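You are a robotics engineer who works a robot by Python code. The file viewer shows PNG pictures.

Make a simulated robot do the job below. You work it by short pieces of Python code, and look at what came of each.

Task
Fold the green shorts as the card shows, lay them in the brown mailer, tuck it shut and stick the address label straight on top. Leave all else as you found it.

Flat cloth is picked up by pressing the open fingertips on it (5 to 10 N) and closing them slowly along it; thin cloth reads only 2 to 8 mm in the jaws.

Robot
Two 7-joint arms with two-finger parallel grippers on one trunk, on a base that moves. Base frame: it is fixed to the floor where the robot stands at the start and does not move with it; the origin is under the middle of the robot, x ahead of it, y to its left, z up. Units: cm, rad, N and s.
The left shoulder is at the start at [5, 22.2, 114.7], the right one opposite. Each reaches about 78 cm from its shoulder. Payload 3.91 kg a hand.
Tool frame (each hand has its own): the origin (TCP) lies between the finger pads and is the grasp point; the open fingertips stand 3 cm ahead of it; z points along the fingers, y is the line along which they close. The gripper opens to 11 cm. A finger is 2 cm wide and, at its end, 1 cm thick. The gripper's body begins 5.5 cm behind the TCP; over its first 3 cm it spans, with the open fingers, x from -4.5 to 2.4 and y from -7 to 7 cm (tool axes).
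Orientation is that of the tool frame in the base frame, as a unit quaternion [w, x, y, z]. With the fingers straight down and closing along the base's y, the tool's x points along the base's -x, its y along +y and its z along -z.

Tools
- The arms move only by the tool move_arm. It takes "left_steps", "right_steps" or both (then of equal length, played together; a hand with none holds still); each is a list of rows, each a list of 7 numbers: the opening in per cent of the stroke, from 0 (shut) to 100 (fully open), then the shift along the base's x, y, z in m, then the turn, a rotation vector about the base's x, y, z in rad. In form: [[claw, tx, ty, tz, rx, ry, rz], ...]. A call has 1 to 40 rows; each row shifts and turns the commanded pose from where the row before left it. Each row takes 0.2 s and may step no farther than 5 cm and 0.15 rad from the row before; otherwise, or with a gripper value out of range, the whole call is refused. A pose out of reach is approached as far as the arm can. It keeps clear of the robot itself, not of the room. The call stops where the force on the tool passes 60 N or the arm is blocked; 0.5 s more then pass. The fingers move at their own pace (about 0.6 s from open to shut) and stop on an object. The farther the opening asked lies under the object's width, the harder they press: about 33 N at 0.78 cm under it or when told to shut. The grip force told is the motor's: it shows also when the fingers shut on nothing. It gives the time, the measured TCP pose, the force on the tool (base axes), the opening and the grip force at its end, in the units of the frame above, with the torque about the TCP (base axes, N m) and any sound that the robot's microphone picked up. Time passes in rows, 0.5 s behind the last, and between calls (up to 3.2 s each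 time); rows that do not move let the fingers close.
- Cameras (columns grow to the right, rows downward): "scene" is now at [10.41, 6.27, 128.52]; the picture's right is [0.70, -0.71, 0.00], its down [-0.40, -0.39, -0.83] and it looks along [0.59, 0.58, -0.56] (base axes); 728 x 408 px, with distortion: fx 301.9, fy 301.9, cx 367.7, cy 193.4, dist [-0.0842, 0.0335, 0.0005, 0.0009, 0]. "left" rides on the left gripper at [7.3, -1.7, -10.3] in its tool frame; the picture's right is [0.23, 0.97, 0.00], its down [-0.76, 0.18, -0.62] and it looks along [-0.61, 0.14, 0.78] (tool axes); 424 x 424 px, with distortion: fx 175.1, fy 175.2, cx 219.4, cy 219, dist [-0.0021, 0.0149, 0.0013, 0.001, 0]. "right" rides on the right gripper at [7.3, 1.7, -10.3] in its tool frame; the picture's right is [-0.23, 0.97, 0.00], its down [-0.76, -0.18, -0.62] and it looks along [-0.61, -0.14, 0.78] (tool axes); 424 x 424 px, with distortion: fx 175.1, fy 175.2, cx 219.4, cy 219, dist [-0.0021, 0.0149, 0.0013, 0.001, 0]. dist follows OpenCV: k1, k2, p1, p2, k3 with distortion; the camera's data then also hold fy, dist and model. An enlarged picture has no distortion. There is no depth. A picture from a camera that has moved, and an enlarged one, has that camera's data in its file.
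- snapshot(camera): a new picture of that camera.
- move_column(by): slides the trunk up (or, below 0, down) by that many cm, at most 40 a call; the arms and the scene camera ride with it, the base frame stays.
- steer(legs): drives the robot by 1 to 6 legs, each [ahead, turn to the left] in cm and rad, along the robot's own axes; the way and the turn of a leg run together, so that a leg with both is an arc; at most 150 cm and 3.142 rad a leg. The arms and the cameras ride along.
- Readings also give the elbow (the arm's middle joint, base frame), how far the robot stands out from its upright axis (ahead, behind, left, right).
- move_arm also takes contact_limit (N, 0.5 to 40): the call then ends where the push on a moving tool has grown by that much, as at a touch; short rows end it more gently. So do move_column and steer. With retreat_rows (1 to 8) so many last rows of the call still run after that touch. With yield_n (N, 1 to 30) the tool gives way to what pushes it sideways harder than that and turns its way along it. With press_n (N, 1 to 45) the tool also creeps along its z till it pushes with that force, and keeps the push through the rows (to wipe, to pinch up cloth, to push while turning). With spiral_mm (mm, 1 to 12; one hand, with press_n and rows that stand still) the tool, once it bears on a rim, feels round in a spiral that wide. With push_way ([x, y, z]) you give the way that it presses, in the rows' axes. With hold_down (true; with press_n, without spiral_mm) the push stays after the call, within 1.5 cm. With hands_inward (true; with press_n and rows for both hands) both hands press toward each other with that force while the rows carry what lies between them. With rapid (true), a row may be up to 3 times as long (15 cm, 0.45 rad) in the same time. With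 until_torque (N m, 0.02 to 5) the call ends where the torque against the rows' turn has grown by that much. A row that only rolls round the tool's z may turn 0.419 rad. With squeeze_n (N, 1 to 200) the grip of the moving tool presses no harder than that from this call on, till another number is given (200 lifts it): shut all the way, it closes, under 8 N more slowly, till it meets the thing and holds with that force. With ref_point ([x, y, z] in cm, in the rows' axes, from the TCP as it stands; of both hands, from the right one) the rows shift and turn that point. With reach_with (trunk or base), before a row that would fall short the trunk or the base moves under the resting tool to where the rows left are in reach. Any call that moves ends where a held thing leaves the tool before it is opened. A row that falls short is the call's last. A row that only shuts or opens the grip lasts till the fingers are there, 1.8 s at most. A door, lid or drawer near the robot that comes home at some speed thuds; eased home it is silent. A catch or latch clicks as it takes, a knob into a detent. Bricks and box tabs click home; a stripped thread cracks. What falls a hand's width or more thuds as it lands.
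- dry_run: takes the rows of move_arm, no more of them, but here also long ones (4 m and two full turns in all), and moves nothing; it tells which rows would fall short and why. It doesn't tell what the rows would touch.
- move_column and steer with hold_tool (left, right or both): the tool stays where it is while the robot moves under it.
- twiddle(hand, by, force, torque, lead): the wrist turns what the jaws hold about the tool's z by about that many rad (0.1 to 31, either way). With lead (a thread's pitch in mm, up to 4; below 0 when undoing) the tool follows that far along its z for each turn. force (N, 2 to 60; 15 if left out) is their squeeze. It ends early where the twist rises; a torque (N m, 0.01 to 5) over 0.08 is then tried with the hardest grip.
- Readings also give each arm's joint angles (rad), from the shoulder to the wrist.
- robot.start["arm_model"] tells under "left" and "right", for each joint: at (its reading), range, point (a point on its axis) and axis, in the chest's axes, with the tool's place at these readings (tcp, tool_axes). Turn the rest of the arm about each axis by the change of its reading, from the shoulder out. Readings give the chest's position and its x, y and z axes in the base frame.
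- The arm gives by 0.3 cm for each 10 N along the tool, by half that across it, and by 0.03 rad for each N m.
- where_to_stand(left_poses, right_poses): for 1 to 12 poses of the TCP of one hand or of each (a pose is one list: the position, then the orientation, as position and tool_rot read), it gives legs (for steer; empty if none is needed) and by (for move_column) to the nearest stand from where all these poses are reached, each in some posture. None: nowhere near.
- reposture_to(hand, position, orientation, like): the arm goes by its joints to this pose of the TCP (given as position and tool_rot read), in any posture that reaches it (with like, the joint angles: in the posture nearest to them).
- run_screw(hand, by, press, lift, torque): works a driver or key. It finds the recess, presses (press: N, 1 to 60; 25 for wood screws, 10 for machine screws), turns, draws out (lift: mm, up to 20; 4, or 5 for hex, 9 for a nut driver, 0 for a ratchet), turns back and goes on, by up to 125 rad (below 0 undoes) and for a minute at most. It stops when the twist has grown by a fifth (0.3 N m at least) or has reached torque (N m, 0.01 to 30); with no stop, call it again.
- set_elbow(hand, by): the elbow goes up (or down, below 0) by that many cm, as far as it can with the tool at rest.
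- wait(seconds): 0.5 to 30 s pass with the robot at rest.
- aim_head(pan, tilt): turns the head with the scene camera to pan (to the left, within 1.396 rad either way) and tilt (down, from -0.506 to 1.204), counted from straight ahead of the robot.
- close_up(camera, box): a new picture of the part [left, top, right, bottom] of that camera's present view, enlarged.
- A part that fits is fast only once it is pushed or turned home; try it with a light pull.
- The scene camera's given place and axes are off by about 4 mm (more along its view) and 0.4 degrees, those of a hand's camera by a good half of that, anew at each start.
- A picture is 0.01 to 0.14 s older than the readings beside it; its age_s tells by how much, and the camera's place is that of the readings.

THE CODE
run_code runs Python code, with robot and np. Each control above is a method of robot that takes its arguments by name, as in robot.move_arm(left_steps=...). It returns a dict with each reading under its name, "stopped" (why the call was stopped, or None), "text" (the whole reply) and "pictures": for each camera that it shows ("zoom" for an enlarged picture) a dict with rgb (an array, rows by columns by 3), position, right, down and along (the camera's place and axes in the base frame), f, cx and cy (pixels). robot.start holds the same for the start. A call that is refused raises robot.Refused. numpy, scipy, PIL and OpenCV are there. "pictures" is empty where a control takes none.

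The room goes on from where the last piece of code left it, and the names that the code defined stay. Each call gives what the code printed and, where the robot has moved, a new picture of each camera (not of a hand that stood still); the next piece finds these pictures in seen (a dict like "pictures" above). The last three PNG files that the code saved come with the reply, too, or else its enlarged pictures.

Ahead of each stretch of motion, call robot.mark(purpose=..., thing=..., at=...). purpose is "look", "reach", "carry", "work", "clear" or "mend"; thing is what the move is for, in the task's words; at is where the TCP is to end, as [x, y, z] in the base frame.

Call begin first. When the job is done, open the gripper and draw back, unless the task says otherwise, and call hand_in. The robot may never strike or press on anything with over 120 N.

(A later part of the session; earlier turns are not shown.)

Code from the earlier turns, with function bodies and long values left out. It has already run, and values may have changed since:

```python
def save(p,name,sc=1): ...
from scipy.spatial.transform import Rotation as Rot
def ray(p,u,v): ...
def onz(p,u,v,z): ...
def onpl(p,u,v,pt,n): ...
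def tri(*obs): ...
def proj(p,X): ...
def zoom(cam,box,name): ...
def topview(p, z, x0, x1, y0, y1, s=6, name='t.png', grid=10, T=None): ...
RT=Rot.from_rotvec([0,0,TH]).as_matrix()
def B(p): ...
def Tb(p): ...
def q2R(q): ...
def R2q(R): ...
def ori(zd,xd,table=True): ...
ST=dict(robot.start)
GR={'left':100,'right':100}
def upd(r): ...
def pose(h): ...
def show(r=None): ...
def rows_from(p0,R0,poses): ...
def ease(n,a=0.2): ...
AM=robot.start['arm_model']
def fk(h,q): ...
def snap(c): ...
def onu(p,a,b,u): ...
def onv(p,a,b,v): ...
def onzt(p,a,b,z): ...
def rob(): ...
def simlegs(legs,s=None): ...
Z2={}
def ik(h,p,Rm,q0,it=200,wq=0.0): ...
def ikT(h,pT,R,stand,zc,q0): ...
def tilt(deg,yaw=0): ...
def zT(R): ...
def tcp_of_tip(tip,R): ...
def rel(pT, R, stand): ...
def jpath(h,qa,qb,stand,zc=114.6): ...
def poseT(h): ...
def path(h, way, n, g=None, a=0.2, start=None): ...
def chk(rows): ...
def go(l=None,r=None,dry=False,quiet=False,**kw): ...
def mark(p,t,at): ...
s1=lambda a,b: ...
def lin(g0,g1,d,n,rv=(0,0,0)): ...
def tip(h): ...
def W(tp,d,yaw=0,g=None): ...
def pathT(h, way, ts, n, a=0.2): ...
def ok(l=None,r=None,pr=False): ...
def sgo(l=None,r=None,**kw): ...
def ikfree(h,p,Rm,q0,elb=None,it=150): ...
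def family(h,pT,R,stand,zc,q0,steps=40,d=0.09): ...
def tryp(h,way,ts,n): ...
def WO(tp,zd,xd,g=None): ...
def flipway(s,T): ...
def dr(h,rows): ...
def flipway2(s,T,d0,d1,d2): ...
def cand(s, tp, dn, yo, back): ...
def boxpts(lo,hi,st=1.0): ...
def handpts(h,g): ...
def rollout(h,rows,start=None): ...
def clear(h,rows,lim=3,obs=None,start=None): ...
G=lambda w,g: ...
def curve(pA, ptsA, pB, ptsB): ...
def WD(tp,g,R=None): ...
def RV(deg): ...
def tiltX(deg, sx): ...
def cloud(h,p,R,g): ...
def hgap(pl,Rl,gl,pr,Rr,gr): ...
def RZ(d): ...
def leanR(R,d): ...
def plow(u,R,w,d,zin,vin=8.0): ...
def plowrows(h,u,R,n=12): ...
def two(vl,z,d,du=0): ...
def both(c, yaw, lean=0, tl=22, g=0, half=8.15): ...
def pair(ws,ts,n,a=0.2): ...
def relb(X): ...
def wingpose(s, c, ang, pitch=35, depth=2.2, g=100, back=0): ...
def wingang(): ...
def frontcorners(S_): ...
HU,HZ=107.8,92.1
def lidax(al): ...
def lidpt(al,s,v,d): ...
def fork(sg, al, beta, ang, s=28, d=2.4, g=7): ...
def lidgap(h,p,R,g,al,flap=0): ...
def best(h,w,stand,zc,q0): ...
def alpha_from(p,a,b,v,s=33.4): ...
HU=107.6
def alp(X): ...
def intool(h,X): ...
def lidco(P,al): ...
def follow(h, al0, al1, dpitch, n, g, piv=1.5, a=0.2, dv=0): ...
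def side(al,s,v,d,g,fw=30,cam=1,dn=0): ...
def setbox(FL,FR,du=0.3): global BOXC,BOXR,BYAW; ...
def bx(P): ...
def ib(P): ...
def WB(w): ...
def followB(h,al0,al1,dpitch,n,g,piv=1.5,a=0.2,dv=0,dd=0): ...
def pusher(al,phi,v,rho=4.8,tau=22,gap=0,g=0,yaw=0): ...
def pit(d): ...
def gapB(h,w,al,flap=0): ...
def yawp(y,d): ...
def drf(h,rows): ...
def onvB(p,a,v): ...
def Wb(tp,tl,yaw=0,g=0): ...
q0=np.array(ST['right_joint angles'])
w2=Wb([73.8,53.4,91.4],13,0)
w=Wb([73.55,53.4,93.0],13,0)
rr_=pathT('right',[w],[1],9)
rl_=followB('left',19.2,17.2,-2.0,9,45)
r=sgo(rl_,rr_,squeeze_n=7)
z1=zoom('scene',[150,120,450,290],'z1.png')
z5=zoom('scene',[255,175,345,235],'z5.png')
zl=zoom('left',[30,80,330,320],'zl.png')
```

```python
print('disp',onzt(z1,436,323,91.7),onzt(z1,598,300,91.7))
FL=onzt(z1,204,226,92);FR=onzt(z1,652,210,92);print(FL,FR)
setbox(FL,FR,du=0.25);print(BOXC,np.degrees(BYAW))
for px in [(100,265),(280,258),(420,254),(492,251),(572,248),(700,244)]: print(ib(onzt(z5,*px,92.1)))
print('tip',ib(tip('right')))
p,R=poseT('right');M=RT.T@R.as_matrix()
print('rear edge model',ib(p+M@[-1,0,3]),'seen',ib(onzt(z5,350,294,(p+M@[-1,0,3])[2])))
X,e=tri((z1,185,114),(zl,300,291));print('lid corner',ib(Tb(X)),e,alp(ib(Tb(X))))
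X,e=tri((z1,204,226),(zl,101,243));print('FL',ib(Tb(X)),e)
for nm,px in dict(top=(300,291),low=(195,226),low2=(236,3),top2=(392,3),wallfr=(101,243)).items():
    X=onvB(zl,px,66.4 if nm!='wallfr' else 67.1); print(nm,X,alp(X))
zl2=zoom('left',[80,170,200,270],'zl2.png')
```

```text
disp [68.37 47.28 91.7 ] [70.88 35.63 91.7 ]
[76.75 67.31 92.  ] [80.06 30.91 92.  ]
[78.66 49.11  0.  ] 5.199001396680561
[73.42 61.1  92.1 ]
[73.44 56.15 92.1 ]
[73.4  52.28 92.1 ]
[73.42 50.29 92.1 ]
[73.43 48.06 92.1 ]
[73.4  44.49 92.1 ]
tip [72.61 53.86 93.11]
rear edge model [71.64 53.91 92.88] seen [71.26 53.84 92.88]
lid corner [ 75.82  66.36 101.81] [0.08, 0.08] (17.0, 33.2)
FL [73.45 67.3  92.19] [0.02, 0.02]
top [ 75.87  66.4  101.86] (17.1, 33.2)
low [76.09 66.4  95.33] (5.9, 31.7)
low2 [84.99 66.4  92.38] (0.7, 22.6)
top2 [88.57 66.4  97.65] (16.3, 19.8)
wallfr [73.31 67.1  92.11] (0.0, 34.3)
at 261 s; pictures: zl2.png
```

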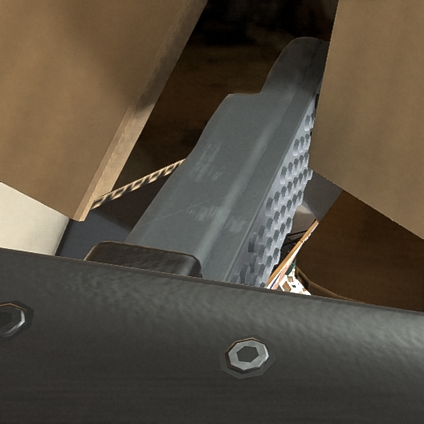

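```python
w=Wb([73.25,53.8,92.95],28,0)
rr_=pathT('right',[w],[1],5)
r=sgo(None,rr_,quiet=True)
print(ib(tip('right')),Tb(ST['right_contact_force']))
r=go(None,[[0,0,0,0,0,0,0]]*3,press_n=11,hold_down=True)
print(ib(tip('right')))
z1=zoom('scene',[150,120,450,290],'z1.png')
z5=zoom('scene',[255,175,345,235],'z5.png')
print(onzt(z1,204,226,92))
```

```text
[73.26 53.76 92.78] [-3.59 -0.58  1.2 ]
stopped: None | t 263.6
left T [81.09 66.59 98.49] z [ 0.43 -0.89 -0.17] x [ 0.83  0.46 -0.32] F [ 1.75  0.05 -0.4 ] w 6.7 gf 8.6 elb [ 46.6   85.61 113.3 ] q [ 1.15  0.98 -1.56  1.17  0.    0.95 -0.06]
right T [76.46 53.57 95.02] z [ 0.47  0.04 -0.88] x [0.88 0.08 0.47] F [-4.39 -1.95  1.  ] w 0.0 gf 26.0 elb [ 61.18  26.5  121.9 ] q [ 1.64 -0.23 -1.99  1.19 -1.86  1.12  1.52]
chest [ 27.    38.83 120.76] robot [18.44, 43.74, 0.25] out [59.0, 29.0, 52.0, 29.0]
  > right joints allow a turn about the tool's z of: [1.571, -4.538]
  > stops so far: 2, the hardest at 60 N
[73.51 53.74 92.37]
[76.75 67.28 92.  ]
at 264 s; pictures: scene, right, z1.png, z5.png
```

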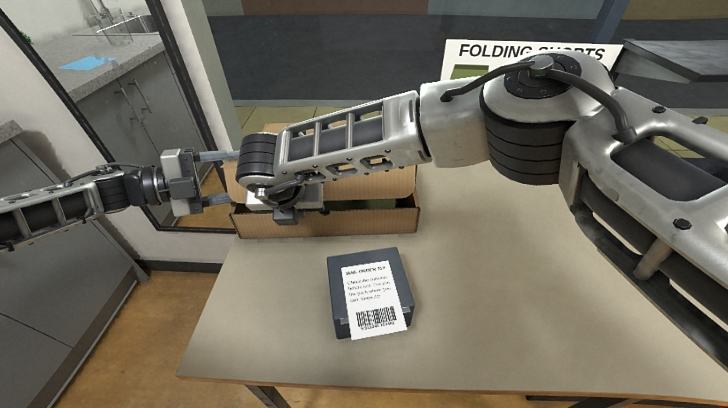

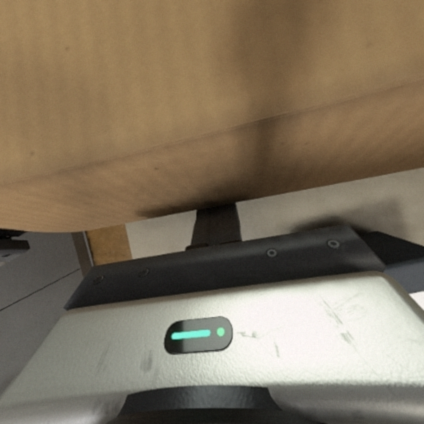

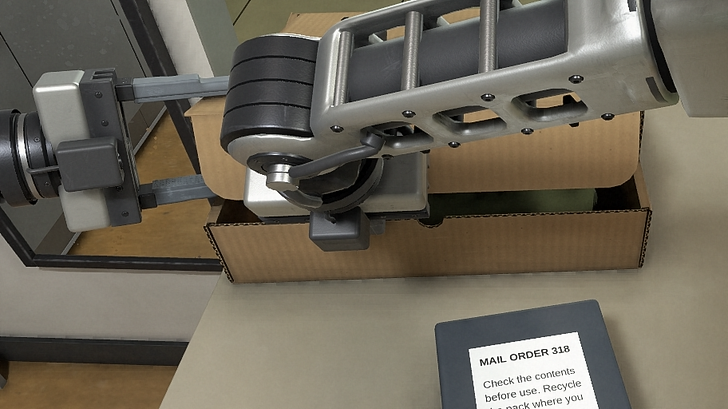

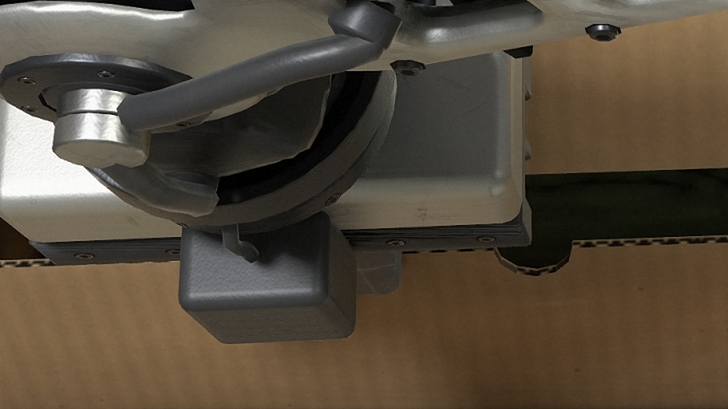

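```python
r=go(None,[[0,0,0,0,0,0,0]]*8,press_n=11,hold_down=True)
print(ib(tip('right')))
z1=zoom('scene',[150,120,450,290],'z1.png')
z5=zoom('scene',[255,175,345,235],'z5.png')
for px in [(20,263),(600,243),(700,240)]: print(ib(onzt(z5,*px,92.1)))
```

```text
stopped: None | t 265.5
left T [81.11 66.6  98.51] z [ 0.43 -0.89 -0.17] x [ 0.83  0.46 -0.32] F [ 2.57  0.59 -0.4 ] w 6.7 gf 8.7 elb [ 46.6   85.61 113.3 ] q [ 1.15  0.98 -1.56  1.16  0.    0.95 -0.05]
right T [76.53 53.59 94.99] z [ 0.47  0.04 -0.88] x [0.88 0.08 0.47] F [-6.7  -4.22  7.4 ] w 0.0 gf 25.8 elb [ 61.1   26.62 121.8 ] q [ 1.64 -0.23 -1.99  1.18 -1.87  1.12  1.52]
chest [ 26.93  38.79 120.76] robot [18.44, 43.74, 0.25] out [59.0, 29.0, 52.0, 29.0]
  > right joints allow a turn about the tool's z of: [1.571, -4.538]
  > stops so far: 2, the hardest at 60 N
[73.6  53.75 92.34]
[73.62 63.31 92.1 ]
[73.58 47.25 92.1 ]
[73.56 44.45 92.1 ]
at 266 s; pictures: scene, z1.png, z5.png
```

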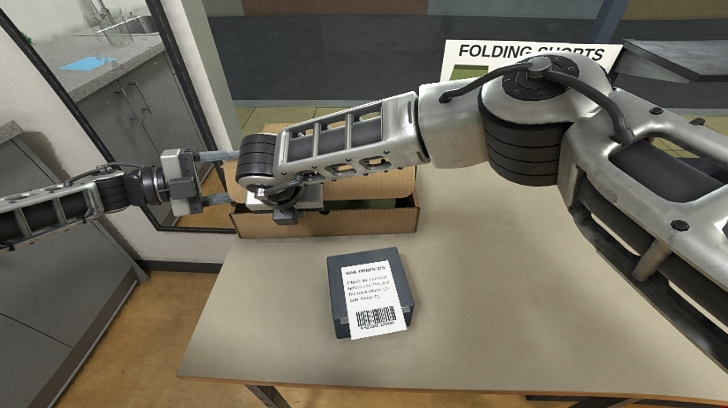

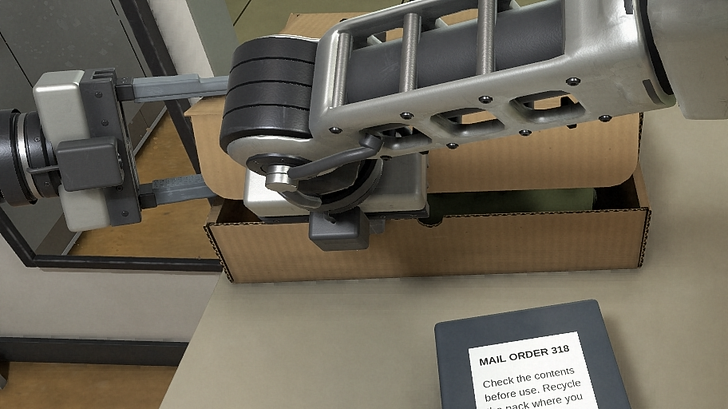

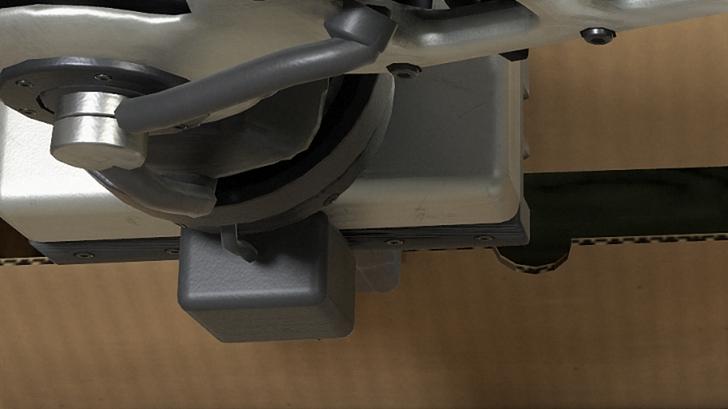

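```python
p,R=poseT('right');c=bx([73.8,53.75,92.15])
rv=B(BOXR.apply([0,np.radians(18),0]));ks=np.diff(np.r_[0,ease(6,0.2)])
rows=[[0,0,0,0,*map(float,rv*k)] for k in ks]
r=go(None,rows+[[0,0,0,0,0,0,0]],press_n=11,hold_down=True,ref_point=[float(x) for x in B(c-p)])
print(ib(tip('right')))
z1=zoom('scene',[150,120,450,290],'z1.png')
z5=zoom('scene',[255,175,345,235],'z5.png')
for px in [(20,263),(600,243),(700,240)]: print(ib(onzt(z5,*px,92.1)))
zl=zoom('left',[30,80,330,320],'zl.png')
```

```text
stopped: None | t 267.1
left T [81.2  66.6  98.85] z [ 0.44 -0.88 -0.17] x [ 0.82  0.47 -0.32] F [5.34 1.14 3.9 ] w 6.7 gf 8.4 elb [ 46.6   85.61 113.4 ] q [ 1.15  0.98 -1.56  1.17  0.    0.94 -0.04]
right T [77.45 53.68 95.32] z [ 0.17  0.02 -0.98] x [0.98 0.09 0.18] F [-7.63 -2.81  9.4 ] w 0.0 gf 26.0 elb [ 60.33  28.82 119.5 ] q [ 1.54 -0.3  -1.84  0.79 -1.56  1.28  1.07]
chest [ 26.89  38.77 120.77] robot [18.44, 43.74, 0.25] out [59.0, 29.0, 52.0, 29.0]
  > right joints allow a turn about the tool's z of: [1.92, -4.014]
  > stops so far: 2, the hardest at 60 N
[73.64 53.76 92.37]
[73.61 63.31 92.1 ]
[73.58 47.24 92.1 ]
[73.55 44.44 92.1 ]
at 267 s; pictures: scene, right, left, z1.png, z5.png, zl.png
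```

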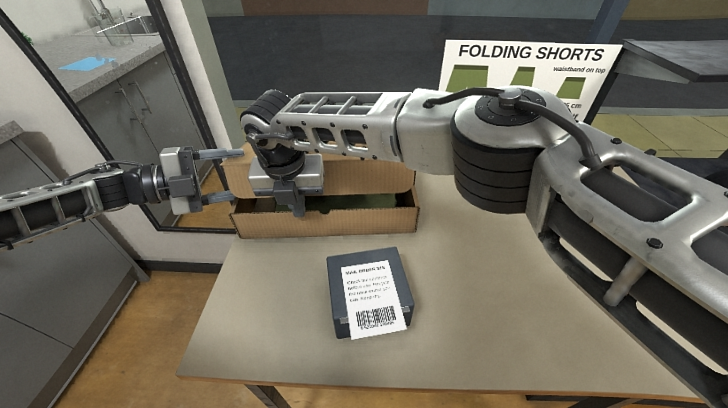

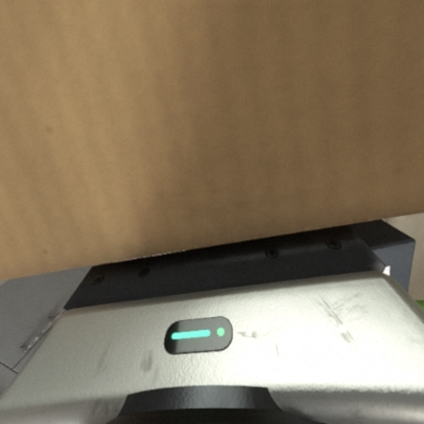

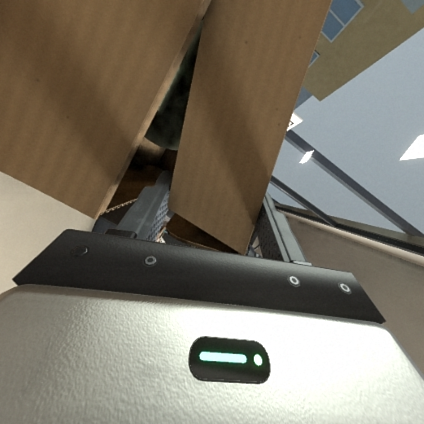

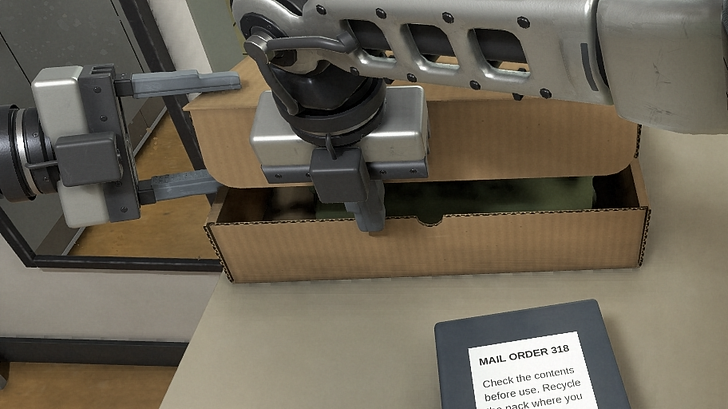

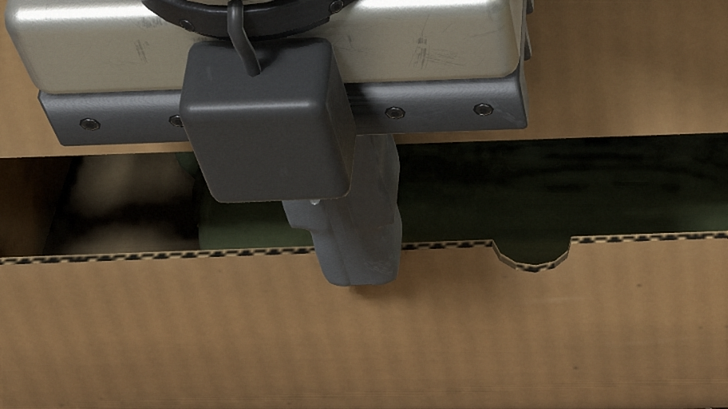

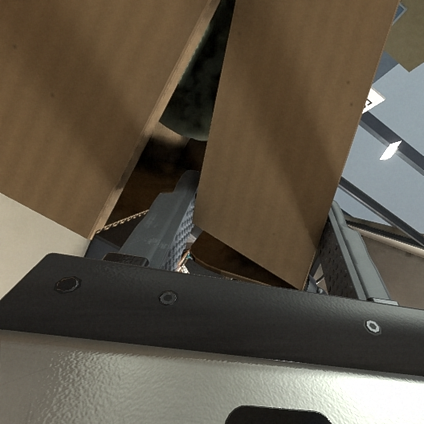

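```python
X,e=tri((z1,183,108),(zl,300,291));print('lid corner',ib(Tb(X)),e,alp(ib(Tb(X))))
p,R=poseT('left');M=RT.T@R.as_matrix()
A0=17.7
P0=ib(p+M@[0,3.35,3]);S0,V0,D0=lidco(P0,A0);print(S0,V0,D0)
RL0=R
def lpose(al,dn,g,s=None,v=None,dd=0):
    Rk=Rot.from_rotvec(B(BOXR.apply([0,np.radians(al-A0),0])))*RL0*Rot.from_rotvec([np.radians(dn),0,0])
    Mk=RT.T@Rk.as_matrix()
    c=bx(lidpt(al,S0 if s is None else s,V0 if v is None else v,D0+dd))
    return (g/0.11,B(c-Mk@[0,g/2,3]),Rk)
seq=[(17.7,2,7.0),(17.7,8,7.3),(17.6,16,7.6),(17.5,24,7.7),(17.4,32,7.8),(17.1,39,8.0),(16.4,45,8.2),(15.4,49,8.3),(14.3,51,8.3),(13.4,52,8.3),(13.0,52,8.3)]
rl_=rows_from(B(p),R,[lpose(*s_) for s_ in seq])
print(chk(rl_),drf('left',rl_))
pr_,Rr_=poseT('right')
for s_ in seq+[(8,52,8.3),(0,52,8.3)]:
    g,pb,Rk=lpose(*s_);Mk=RT.T@Rk.as_matrix();w=s_[2]/2
    F=np.r_[boxpts([-1,-w-1,1.3],[1,-w,3],0.15),boxpts([-1.1,-w-1.6,-5.5],[1.1,-w,1.3],0.15)]
    Q=np.array(ib(F@Mk.T+Tb(pb)))
    dw=np.linalg.norm(np.maximum(np.maximum([73.7,66.45,85]-Q,Q-[108,67.15,92.2]),0),axis=1).min()
    l_,n_=lidax(s_[0]);C=np.stack([(Q-[HU,0,HZ])@l_,Q[:,1],(Q-[HU,0,HZ])@n_],1)
    dg=np.linalg.norm(np.maximum(np.maximum([5,66.1,0]-C,C-[32,66.4,6.2]),0),axis=1).min()
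    print(s_,'wall',round(dw,2),'wing',round(dg,2),'hands',hgap(Tb(pb),Rk,g,pr_,Rr_,0))
```

```text
lid corner [ 76.16  66.49 102.14] [0.1, 0.1] (17.7, 33.0)
28.859314228899525 63.416533014984374 -0.6130167829612739
(np.float64(0.61), np.float64(0.139)) OK
(17.7, 2, 7.0) wall 1.37 wing 0.0 hands 5.4
(17.7, 8, 7.3) wall 1.42 wing 0.0 hands 5.4
(17.6, 16, 7.6) wall 1.6 wing 0.0 hands 5.4
(17.5, 24, 7.7) wall 2.04 wing 0.0 hands 5.4
(17.4, 32, 7.8) wall 2.88 wing 0.64 hands 5.4
(17.1, 39, 8.0) wall 3.71 wing 1.46 hands 5.3
(16.4, 45, 8.2) wall 4.34 wing 2.18 hands 5.2
(15.4, 49, 8.3) wall 4.52 wing 2.62 hands 5.1
(14.3, 51, 8.3) wall 4.32 wing 2.8 hands 5.1
(13.4, 52, 8.3) wall 4.05 wing 2.88 hands 5.1
(13.0, 52, 8.3) wall 3.86 wing 2.88 hands 5.1
(8, 52, 8.3) wall 2.09 wing 2.88 hands 4.9
(0, 52, 8.3) wall 2.06 wing 2.88 hands 4.4
at 267 s; pictures: scene
```

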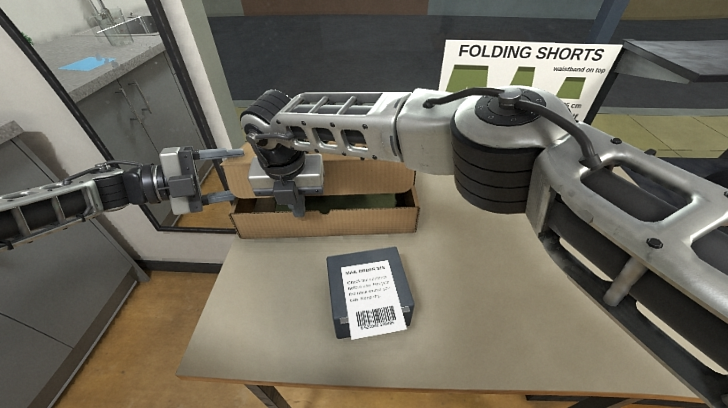

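```python
seq=[(17.7,1,7.3),(17.7,4,7.8),(17.7,10,8.2),(17.6,17.5,8.3),(17.5,25,8.3),(17.3,32.5,8.3),(16.9,39.5,8.3),(16.2,45,8.3),(15.2,49,8.3),(14.1,51,8.3),(13.2,52,8.3),(12.8,52,8.3)]
p,R=poseT('left')
rl_=rows_from(B(p),R,[lpose(*s_) for s_ in seq])
mark('work','mailer lid',Tb(lpose(*seq[-1])[1]))
r=sgo(rl_,None)
print(ib(tip('right')))
z1=zoom('scene',[150,120,450,290],'z1.png')
z5=zoom('scene',[255,175,345,235],'z5.png')
```

```text
stopped: None | t 269.8
left T [80.57 68.47 99.5 ] z [ 0.05 -0.54 -0.84] x [ 0.84  0.47 -0.25] F [3.75 0.34 5.  ] w 8.21 gf 2.0 elb [ 51.97  82.45 122.5 ] q [ 1.69  0.81 -2.    1.11 -0.75  1.19  0.59]
right T [77.54 53.7  95.33] z [ 0.17  0.02 -0.98] x [0.98 0.09 0.17] F [-5.33 -2.06  9.5 ] w 0.0 gf 25.2 elb [ 60.23  28.84 119.4 ] q [ 1.54 -0.3  -1.84  0.79 -1.56  1.28  1.07]
chest [ 26.89  38.81 120.76] robot [18.44, 43.74, 0.25] out [62.0, 29.0, 49.0, 29.0]
  > left joints allow a turn about the tool's z of: [3.665, -2.618]
  > stops so far: 2, the hardest at 60 N
[73.72 53.78 92.38]
at 270 s; pictures: scene, left, z1.png, z5.png
```

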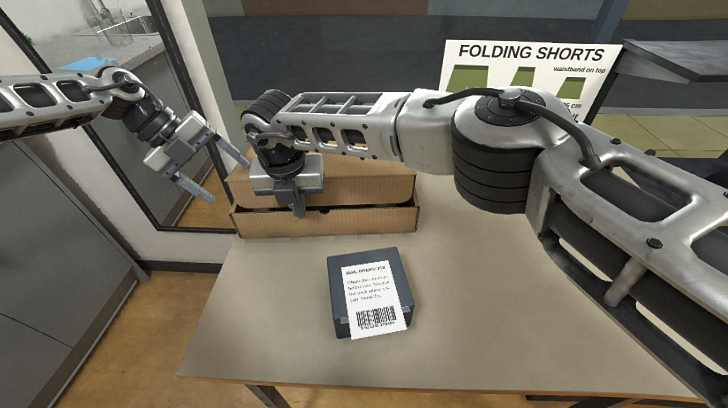

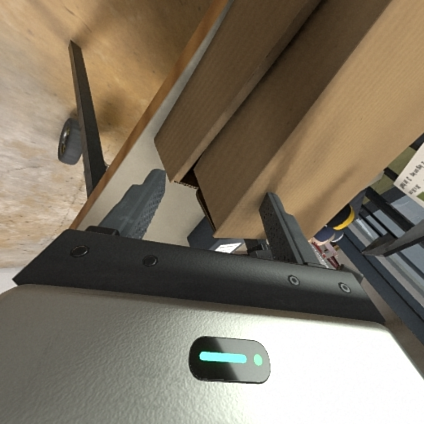

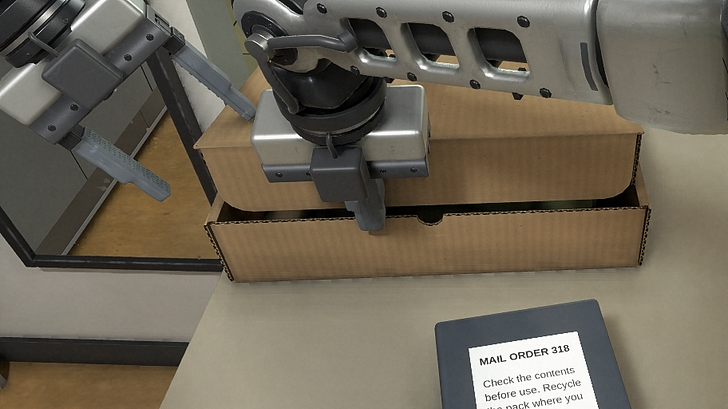

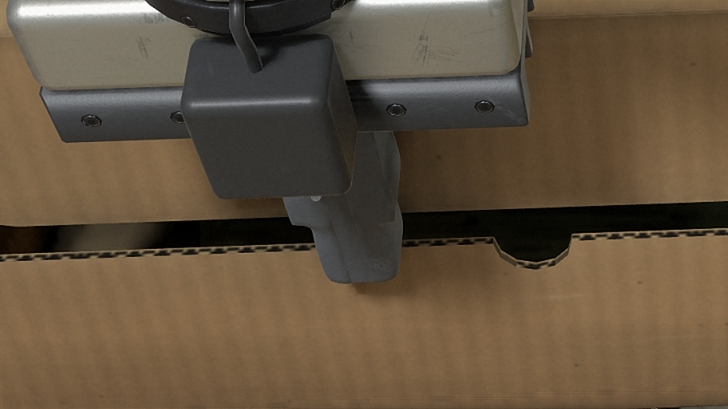

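```python
seq=[(12.8-0.7*i,52,8.3) for i in range(1,9)]
p,R=poseT('left')
p0=lpose(12.8,52,8.3)
rl_=rows_from(p0[1],p0[2],[lpose(*s_) for s_ in seq])
mark('work','mailer lid',Tb(lpose(*seq[-1])[1]))
r=sgo(rl_,None,contact_limit=10)
print(ib(tip('right')))
z1=zoom('scene',[150,120,450,290],'z1.png')
z5=zoom('scene',[255,175,345,235],'z5.png')
```

```text
stopped: None | t 271.9
left T [79.89 68.39 96.39] z [ 0.13 -0.53 -0.84] x [ 0.86  0.47 -0.17] F [1.6 1.3 4.5] w 8.18 gf 0.7 elb [ 50.78  83.61 121.7 ] q [ 1.67  0.87 -2.04  1.22 -0.77  1.01  0.54]
right T [77.55 53.8  95.25] z [ 0.17  0.02 -0.99] x [0.98 0.09 0.17] F [-5.98 -1.72  8.9 ] w 0.0 gf 25.8 elb [ 60.23  28.84 119.3 ] q [ 1.54 -0.31 -1.84  0.78 -1.56  1.28  1.06]
chest [ 26.93  38.82 120.7 ] robot [18.44, 43.74, 0.25] out [61.0, 29.0, 50.0, 29.0]
  > left joints allow a turn about the tool's z of: [3.665, -2.618]
  > stops so far: 2, the hardest at 60 N
[73.73 53.88 92.29]
at 272 s; pictures: scene, left, z1.png, z5.png
```

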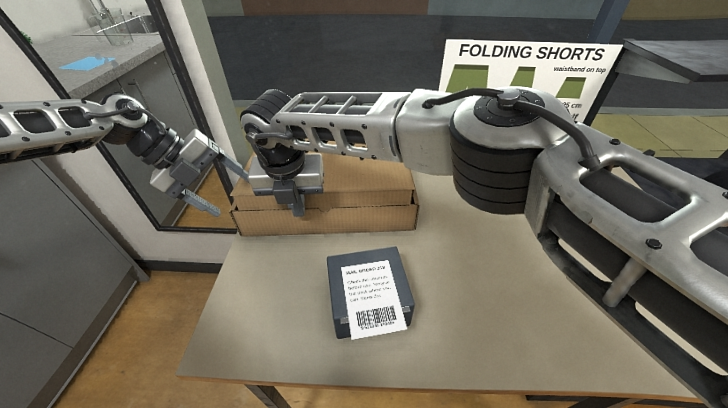

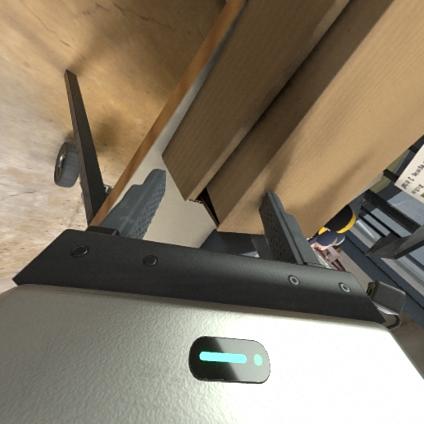

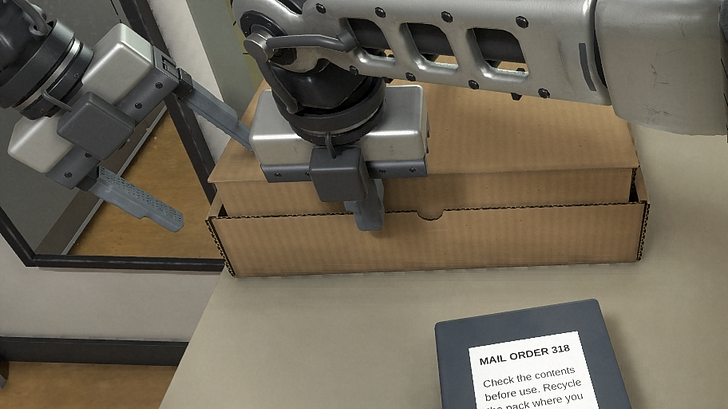

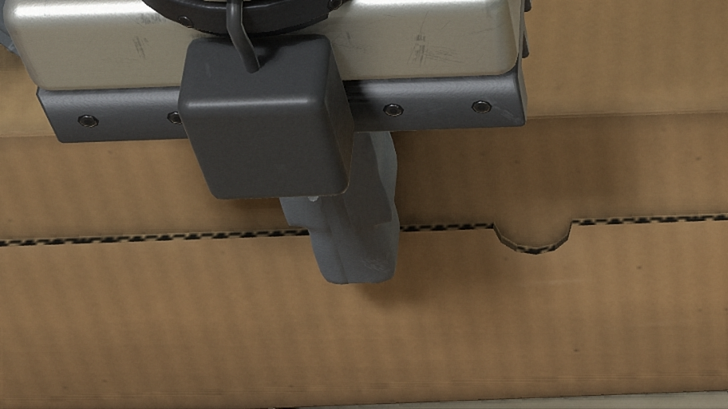

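```python
zd=zoom('scene',[305,235,435,350],'zd.png')
save(Z2['labelL'],'a.png');save(Z2['label'],'b.png')
print(Tb(Z2['labelL']['position']),Tb(Z2['label']['position']),Tb(zd['position']))
FL=onzt(z1,206,220,92);FR=onzt(z1,650,203,92);print(FL,FR)
print(Z2.keys())
```

```text
[ 46.13  30.91 126.5 ] [ 44.91   8.3  127.87] [ 39.29  39.34 133.18]
[77.36 67.37 92.  ] [80.81 31.   92.  ]
dict_keys(['far', 'box', 'label', 'sill', 'labelL', 'wing'])
at 272 s; pictures: zd.png, a.png, b.png
```

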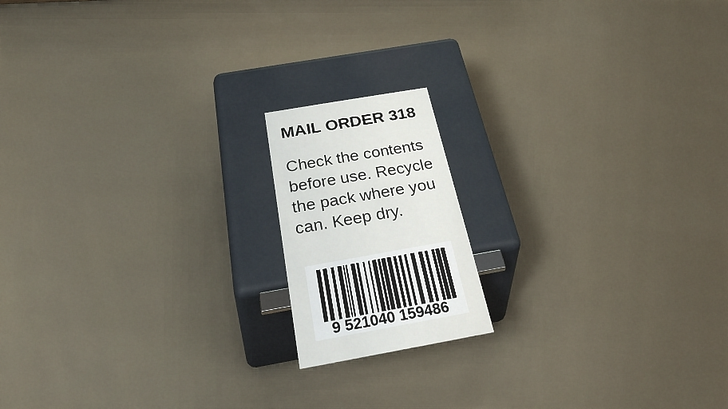

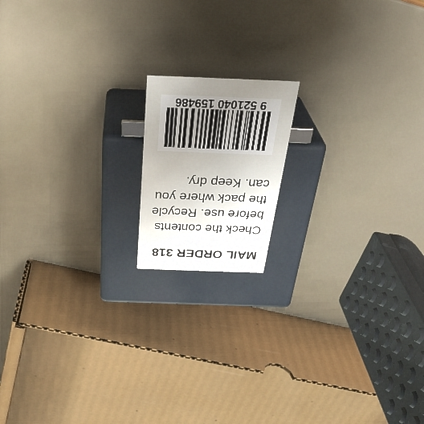

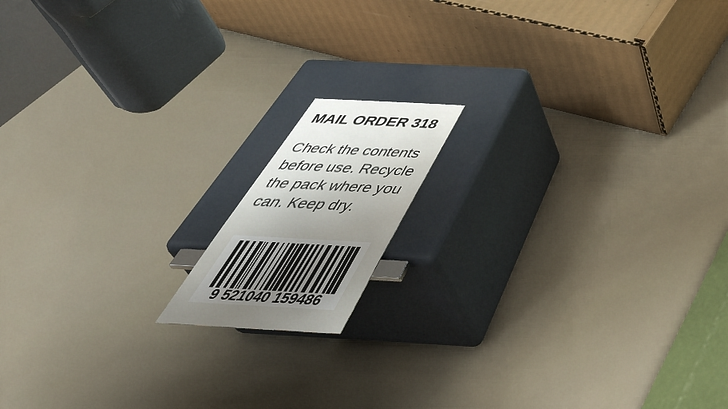

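```python
La,Lb=Z2['labelL'],Z2['label']
cs={'FL':((300,369),(300,82),(156,322)),'FR':((494,332),(146,75),(341,333)),'BL':((264,113),(263,273),(315,98)),'BR':((427,87),(137,268),(465,105)),
 'barL':((261,311),(313,130),(170,265)),'barR':((505,267),(122,122),(405,277))}
LC={}
for k,(a,b,c) in cs.items():
    X,e=tri((zd,*a),(La,*b),(Lb,*c));X2,e2=tri((zd,*a),(Lb,*c));X3,e3=tri((La,*b),(Lb,*c));LC[k]=Tb(X)
    print(k,Tb(X),e,Tb(X2),e2,Tb(X3),e3)
print(np.linalg.norm(LC['FL']-LC['FR']),np.linalg.norm(LC['BL']-LC['BR']),np.linalg.norm(LC['FL']-LC['BL']),np.linalg.norm(LC['FR']-LC['BR']))
d=(LC['BL']+LC['BR']-LC['FL']-LC['FR'])/2;print(np.degrees(np.arctan2(d[1],d[0])),d)
print(AM['left']['range'],AM['right']['range'])
```

```text
FL [55.   42.11 92.07] [0.11, 0.31, 0.21] [54.83 42.11 92.09] [0.05, 0.05] [55.02 42.05 92.2 ] [0.26, 0.26]
FR [56.66 34.59 92.17] [0.15, 0.34, 0.21] [56.51 34.68 92.11] [0.05, 0.05] [56.6  34.4  92.54] [0.26, 0.26]
BL [66.16 44.61 92.26] [0.17, 0.43, 0.26] [65.96 44.67 92.17] [0.05, 0.05] [66.06 44.4  92.57] [0.34, 0.34]
BR [67.78 37.12 92.36] [0.16, 0.4, 0.25] [67.63 37.19 92.23] [0.06, 0.06] [67.64 36.93 92.69] [0.32, 0.32]
barL [57.16 43.83 92.01] [0.1, 0.34, 0.24] [56.98 43.83 92.01] [0.07, 0.07] [57.16 43.75 92.15] [0.29, 0.29]
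barR [59.44 34.   91.91] [0.14, 0.32, 0.18] [59.3  34.06 91.85] [0.03, 0.03] [59.4  33.88 92.17] [0.24, 0.24]
7.704115783138254 7.660424270234646 11.427523791268158 11.403534539781957
12.708706047538017 [11.13  2.51  0.19]
[[-1.15192, 2.96706], [-0.40143, 2.56563], [-2.56563, 2.56563], [0.03491, 2.51327], [-2.86234, 2.86234], [-2.00713, 2.00713], [-3.00197, 3.00197]] [[-1.15192, 2.96706], [-0.40143, 2.56563], [-2.56563, 2.56563], [0.03491, 2.51327], [-2.86234, 2.86234], [-2.00713, 2.00713], [-3.00197, 3.00197]]
at 272 s; pictures: none, as the robot has not moved
```

```python
pl=snap('left')
old=(BOXC.copy(),BYAW)
pL,RL=poseT('left');ML=RT.T@RL.as_matrix();piv=pL+ML@[0,4.1,3]
setbox(FL,FR,du=0.25);print(BOXC,np.degrees(BYAW))
X,e=tri((z1,207,181),(pl,218,236));print('lid corner',ib(Tb(X)),e,alp(ib(Tb(X))))
al=alp(ib(Tb(X)))[0]
print('left pivot',ib(piv),lidco(ib(piv),al))
N=14
# left: straight down along the lid's arc
s_,v_,d_=lidco(ib(piv),al)
k=np.r_[0,0,ease(N-4,0.25),1,1]
P=[bx(lidpt(al+(0.8-al)*kk,s_,v_,d_)) for kk in k]
dP=np.diff(np.array([piv]+P),axis=0)
rl_=[[GR['left'],*map(float,B(d)/100),0,0,0] for d in dP]
way=[Wb([72.6,53.5,93.6],11),Wb([72.3,51.5,96.5],13),Wb([75.5,43,97.2],16),Wb([78,38,95.3],18),Wb([78.3,37.5,93.6],18)]
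rr_=pathT('right',way,[0.1,0.28,0.62,0.87,1],N)
print(chk(rl_),chk(rr_),ok(rl_,rr_))
for (p,R,g),kk in zip(rollout('right',rr_),k):
    print(np.round(ib(p+3*zT(R)),1),round(al+(0.8-al)*kk,1),gapB('right',(p,R,g),al+(0.8-al)*kk,97)['finger'])
```

```text
[79.33 49.18  0.  ] 5.423874223081943
lid corner [73.62 65.87 96.41] [0.09, 0.09] (7.2, 34.3)
left pivot [78.22 63.49 96.01] (np.float64(29.63863504267646), np.float64(63.48823288997401), np.float64(-0.19417571903414116))
(np.float64(0.4), np.float64(0.0)) (np.float64(2.54), np.float64(0.016)) True
[72.9 53.8 92.6] 7.2 (1.1, 0.2)
[72.6 53.6 93.4] 7.2 (1.3, 0.5)
[72.5 53.  94.8] 6.9 (1.2, 0.7)
[72.3 51.9 96.3] 6.3 (1.2, 1.0)
[72.4 50.5 96.7] 5.6 (1.6, 1.7)
[73.1 48.5 96.9] 4.8 (2.0, 2.3)
[74.1 46.1 97.1] 4.0 (2.3, 2.6)
[75.1 43.9 97.2] 3.2 (2.6, 2.9)
[76.  41.9 97.1] 2.4 (3.0, 3.4)
[77.  39.9 96.5] 1.7 (2.9, 3.6)
[77.8 38.4 95.7] 1.1 (2.4, 3.7)
[78.2 37.7 94.8] 0.8 (1.6, 3.6)
[78.3 37.5 94. ] 0.8 (0.8, 3.3)
[78.3 37.5 93.6] 0.8 (0.4, 3.2)
at 272 s; pictures: scene
```

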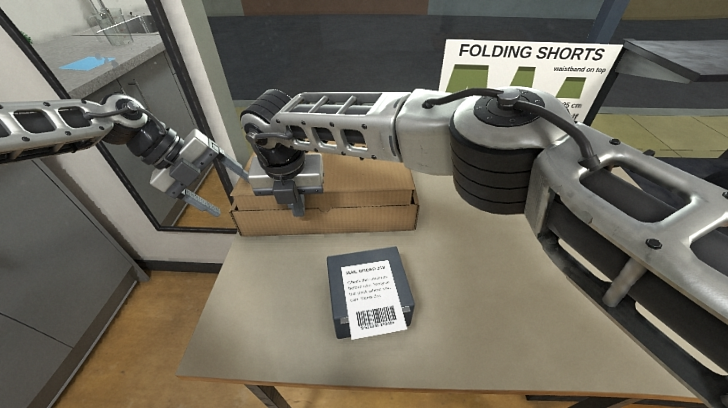

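```python
mark('work','mailer lid',way[-1][0])
r=sgo(rl_,rr_)
z1=zoom('scene',[150,120,450,290],'z1.png')
```

```text
stopped: None | t 275.1
left T [79.69 68.38 93.11] z [ 0.13 -0.53 -0.84] x [ 0.87  0.47 -0.17] F [ 0.99 -1.13  3.1 ] w 8.18 gf 0.7 elb [ 51.14  83.34 120.1 ] q [ 1.58  0.85 -2.03  1.19 -0.76  0.96  0.49]
right T [84.14 37.76 96.03] z [ 0.31  0.03 -0.95] x [0.95 0.09 0.31] F [0.54 1.11 3.1 ] w 0.0 gf 25.7 elb [ 62.69  14.13 121.6 ] q [ 1.62  0.2  -1.89  1.23 -1.7   1.13  1.05]
chest [ 27.    38.83 120.7 ] robot [18.44, 43.74, 0.25] out [63.0, 29.0, 50.0, 33.0]
  > left joints allow a turn about the tool's z of: [3.665, -2.793]
  > right joints allow a turn about the tool's z of: [1.92, -4.014]
  > stops so far: 2, the hardest at 60 N
at 275 s; pictures: scene, right, left, z1.png
```

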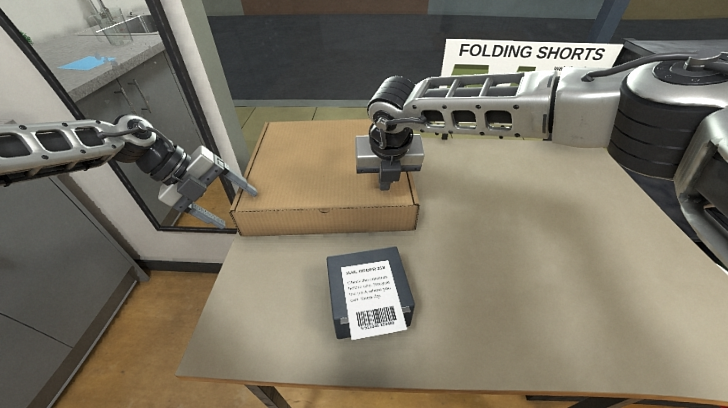

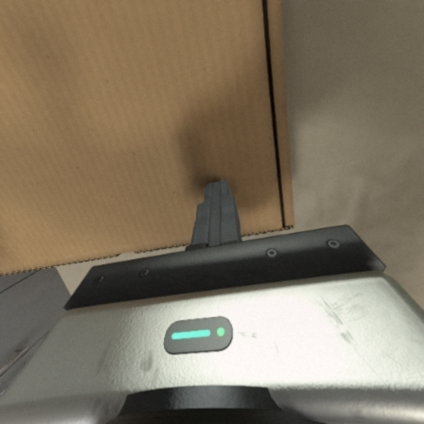

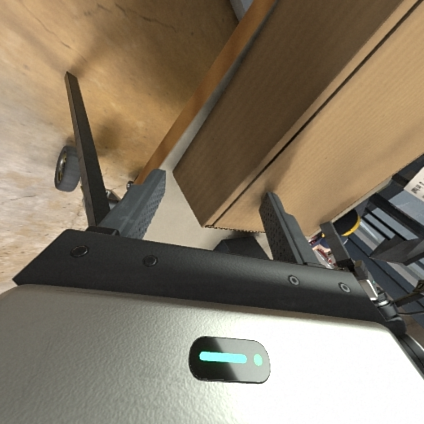

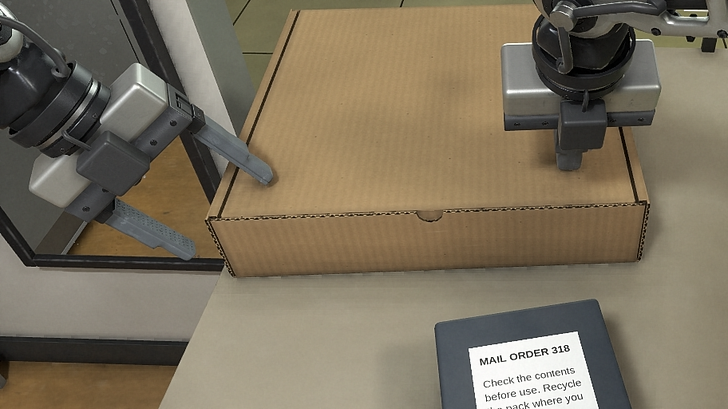

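```python
def bx2(P,C,yaw): return Rot.from_rotvec([0,0,np.radians(yaw)]).apply(np.array(P,float)-[73.9,49.1,0])+[C[0],C[1],0]
cl=np.array([78.0,63.5,92.5]);cr=ib(tip('right'))
dl=bx2(cl,(76.8,48.9),0.3)-bx(cl);dr_=bx2(cr,(76.8,48.9),0.3)-bx(cr);print(dl,dr_)
ks=np.r_[np.zeros(6),np.diff(np.r_[0,ease(6,0.3)])]
rl_=[[GR['left'],*map(float,B(dl)*k/100),0,0,0] for k in ks]
rr_=[[0,*map(float,B(dr_)*k/100),0,0,0] for k in ks]
mark('work','mailer lid',poseT('right')[0]+dr_)
r=sgo(rl_,rr_,press_n=10,push_way=[0,0,-1])
z1=zoom('scene',[190,100,460,260],'z1.png')
print(tip('right'))
```

```text
[-1.23 -0.59  0.  ] [-3.57 -0.75  0.  ]
stopped: None | t 277.9
left T [78.74 67.92 92.61] z [ 0.15 -0.54 -0.83] x [ 0.86  0.48 -0.16] F [3.54 3.76 8.8 ] w 8.21 gf 2.8 elb [ 50.36  84.01 120.  ] q [ 1.58  0.89 -2.03  1.26 -0.78  0.91  0.51]
right T [80.79 37.18 95.32] z [ 0.33  0.03 -0.94] x [0.94 0.09 0.33] F [6.04 2.01 8.5 ] w 0.0 gf 25.9 elb [ 62.34  11.96 121.99] q [ 1.64  0.27 -1.92  1.44 -1.78  1.11  1.21]
chest [ 26.95  38.85 120.7 ] robot [18.44, 43.74, 0.25] out [60.0, 29.0, 51.0, 35.0]
  > left joints allow a turn about the tool's z of: [3.665, -2.618]
  > right joints allow a turn about the tool's z of: [1.92, -4.189]
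  > stops so far: 2, the hardest at 60 N
[81.77 37.28 92.49]
at 278 s; pictures: scene, right, left, z1.png
```

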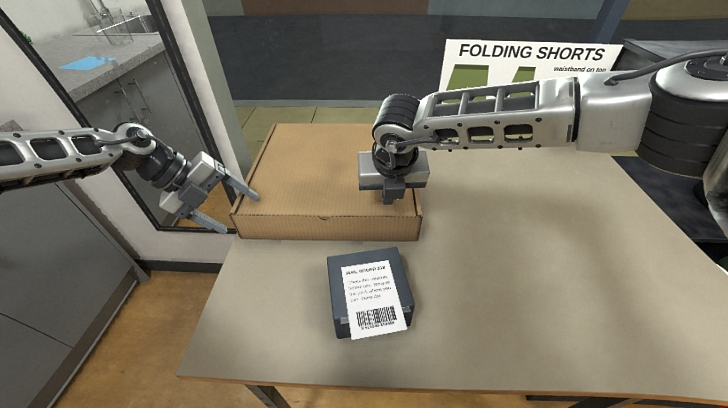

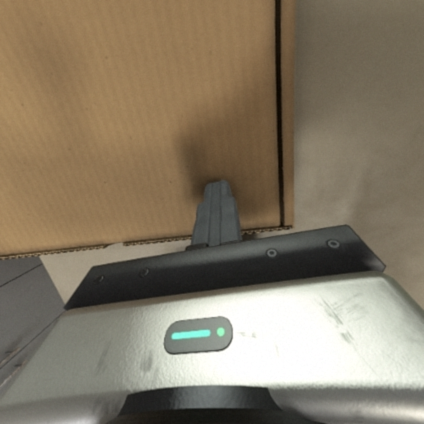

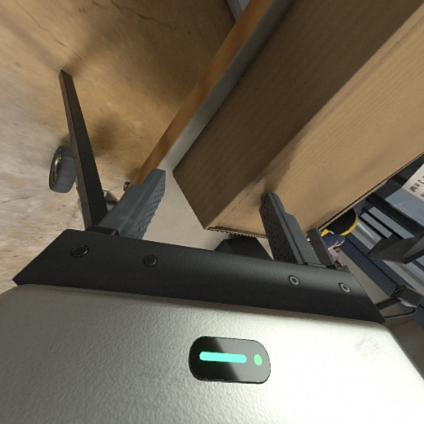

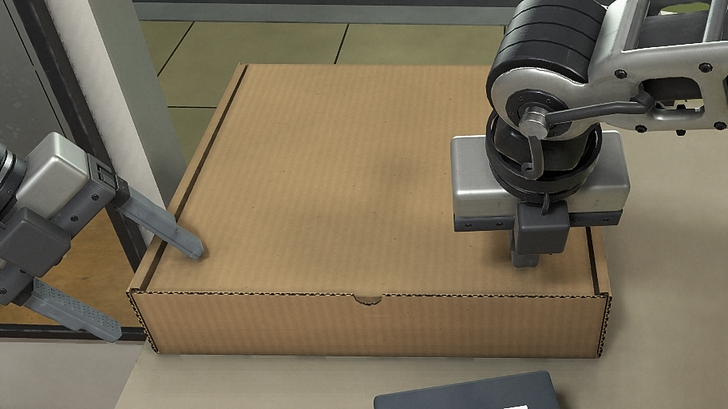

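```python
FL=onzt(z1,127,290,92);FR=onzt(z1,611,294,92);print(FL,FR,onzt(z1,238,64,92))
setbox(FL,FR,du=0.25);print(BOXC,np.degrees(BYAW))
def LP(tp,beta,yaw,cam,g):
    y=np.radians(yaw);b=np.radians(beta)
    z=np.array([np.cos(y)*np.cos(b),np.sin(y)*np.cos(b),-np.sin(b)]);x=cam*np.array([-np.sin(y),np.cos(y),0])
    return WO(np.array(tp,float),z,x,g)
e=np.array([np.cos(np.radians(12.7)),np.sin(np.radians(12.7)),0]);LE=np.array([55.9,38.4,92.2])
q0=np.array(ST['right_joint angles'])
for cam in (1,-1):
  for ub in (8,12,16):
    for zc in (120.7,):
      print('pick',cam,ub,zc,best('right',LP(LE+e*1.8,8,12.7,cam,0),(ub,38.2,0.045),zc,q0))
  for ub in (20,24,27):
      print('place',cam,ub,best('right',LP([85,49,93.6],20,0,cam,0),(ub,38.7,0.045),120.7,q0))
```

```text
[76.91 67.28 92.  ] [78.01 30.78 92.  ] [110.5   68.12  92.  ]
[77.71 49.03  0.  ] 1.719525870838597
pick 1 8 120.7 none -0.18
pick 1 12 120.7 none -0.15
pick 1 16 120.7 none -0.12
place 1 20 elbz 115..119 best m0.14 elb [ 54.  27. 117.] q [ 1.47 -0.26 -2.27  0.96 -2.7   1.07  0.5 ]
place 1 24 elbz 116..122 best m0.16 elb [ 58.  27. 118.] q [ 1.53 -0.24 -2.29  1.17 -2.69  1.21  0.59]
place 1 27 elbz 116..122 best m0.15 elb [ 61.  27. 119.] q [ 1.56 -0.25 -2.3   1.3  -2.68  1.31  0.65]
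pick -1 8 120.7 none -0.70
pick -1 12 120.7 none -0.71
pick -1 16 120.7 none -0.71
place -1 20 none -0.31
place -1 24 none -0.33
place -1 27 none -0.35
at 278 s; pictures: none, as the robot has not moved
```

```python
def wrap(q): return (q+np.pi)%(2*np.pi)-np.pi
def allpost(h,w,stand,zc,q0):
    F=family(h,w[0],w[1],stand,zc,q0,steps=45,d=.15);rg=np.array(AM[h]['range']);out=[]
    for q,el,m in F:
        for fl in (0,1):
            qq=q.copy()
            if fl: qq[4]+=np.pi;qq[5]*=-1;qq[6]+=np.pi
            qq=wrap(qq);m=float(np.min(np.minimum(qq-rg[:,0],rg[:,1]-qq)))
            if m>0: out.append((fl,qq,el,m))
    return out
def summ(h,w,stand,zc,q0):
    o=allpost(h,w,stand,zc,q0)
    if not o: print('   none');return
    for sg in (1,-1):
        g=[x for x in o if np.sign(x[1][5])==sg]
        if g:
            b=max(g,key=lambda x:x[3]);lo=min(g,key=lambda x:x[2][2]);hi=max(g,key=lambda x:x[2][2])
            print('   q6',sg,'m%.2f'%b[3],b[1].round(2),b[2].round(),'| lo',lo[2].round(),'hi',hi[2].round(),hi[1].round(2))
for h in ('right','left'):
  q0=np.array(ST[h+'_joint angles'])
  for cam in (1,-1):
    print(h,'cam',cam,'pick');summ(h,LP(LE+e*1.8,8,12.7,cam,0),(10,38.2,0.045),120.7,q0)
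    print(h,'cam',cam,'place');summ(h,LP([85,49,93.6],20,1.7,cam,0),(26,38.7,0.045),120.7,q0)
```

```text
right cam 1 pick
   q6 1 m0.61 [ 0.3   0.38 -1.13  1.91  2.24  1.02 -0.22] [26.  7. 94.] | lo [15. 15. 91.] hi [ 45.  13. 113.] [ 1.37  0.2  -2.33  1.91  2.84  1.67  0.67]
   q6 -1 m0.48 [-0.09  0.07 -0.67  1.91 -0.96 -0.61  2.52] [15. 15. 91.] | lo [15. 15. 91.] hi [ 46.  18. 118.] [ 1.52  0.01 -2.53  1.91 -0.1  -1.72 -2.22]
right cam 1 place
   q6 1 m0.27 [ 0.71 -0.11 -1.11  1.28  2.59  1.2  -0.3 ] [52. 23. 99.] | lo [45. 28. 96.] hi [ 59.  29. 122.] [ 1.68 -0.35 -2.49  1.28 -2.54  1.17  0.8 ]
   q6 -1 m0.28 [ 1.41 -0.13 -2.08  1.28  0.24 -1.32 -2.68] [ 61.  23. 115.] | lo [45. 28. 96.] hi [ 59.  29. 122.] [ 1.68 -0.35 -2.49  1.28  0.6  -1.17 -2.35]
right cam -1 pick
   q6 1 m0.45 [-0.11  0.05 -0.64  1.91  2.18  0.58  2.48] [14. 16. 91.] | lo [14. 16. 91.] hi [ 44.  12. 113.] [ 1.34  0.22 -2.3   1.91  2.81  1.66 -2.5 ]
   q6 -1 m0.61 [ 0.83  0.45 -1.72  1.91 -0.69 -1.39  0.16] [ 37.   6. 102.] | lo [14. 16. 91.] hi [ 46.  19. 118.] [ 1.55 -0.03 -2.56  1.91 -0.06 -1.72  0.97]
right cam -1 place
   q6 1 m0.24 [ 0.61 -0.16 -0.97  1.28  2.48  1.14  2.74] [49. 24. 98.] | lo [44. 29. 96.] hi [ 59.  30. 123.] [ 1.7  -0.37 -2.53  1.28 -2.51  1.15 -2.32]
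   q6 -1 m0.37 [ 1.06 -0.03 -1.59  1.28 -0.17 -1.33  0.07] [ 58.  21. 106.] | lo [44. 29. 96.] hi [ 59.  30. 123.] [ 1.7  -0.37 -2.53  1.28  0.63 -1.15  0.82]
left cam 1 pick
   q6 1 m0.17 [ 0.01 -0.17 -0.83  1.63  1.74  1.04  2.83] [16. 54. 92.] | lo [18. 56. 92.] hi [ 42.  51. 118.] [ 1.54 -0.35 -2.5   1.63 -2.64  1.84 -2.1 ]
   q6 -1 m0.46 [ 0.41  0.06 -1.27  1.63 -1.01 -1.49 -0.13] [27. 61. 94.] | lo [18. 56. 92.] hi [ 42.  51. 118.] [ 1.54 -0.35 -2.5   1.63  0.5  -1.84  1.04]
left cam 1 place
   q6 1 m0.22 [ 0.22 -0.11 -0.37  1.71  2.64  0.81  2.05] [38. 57. 92.] | lo [38. 57. 92.] hi [ 49.  73. 101.] [ 0.76  0.44 -1.2   1.71  2.83  1.15  2.92]
   q6 -1 m0.81 [ 0.91  0.47 -1.4   1.71 -0.25 -1.19 -0.07] [ 51.  74. 104.] | lo [38. 57. 92.] hi [ 59.  65. 124.] [ 1.73  0.14 -2.51  1.71  0.2  -1.21  0.88]
left cam -1 pick
   q6 1 m0.47 [ 0.44  0.07 -1.3   1.63  2.16  1.51 -0.12] [27. 61. 94.] | lo [18. 56. 92.] hi [ 42.  50. 119.] [ 1.55 -0.37 -2.52  1.63 -2.61  1.82  1.07]
   q6 -1 m0.18 [-0.03 -0.21 -0.78  1.63 -1.44 -0.99  2.82] [15. 53. 92.] | lo [18. 56. 92.] hi [ 42.  50. 119.] [ 1.55 -0.37 -2.52  1.63  0.53 -1.82 -2.07]
left cam -1 place
   q6 1 m0.22 [ 0.22 -0.11 -0.38  1.71  2.64  0.81 -1.09] [38. 58. 92.] | lo [38. 58. 92.] hi [ 49.  73. 101.] [ 0.76  0.44 -1.21  1.71  2.83  1.15 -0.22]
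   q6 -1 m0.57 [ 0.38  0.17 -0.67  1.71 -0.46 -0.97  2.43] [42. 65. 94.] | lo [38. 58. 92.] hi [ 59.  65. 124.] [ 1.74  0.14 -2.51  1.71  0.2  -1.21 -2.26]
at 278 s; pictures: none, as the robot has not moved
```

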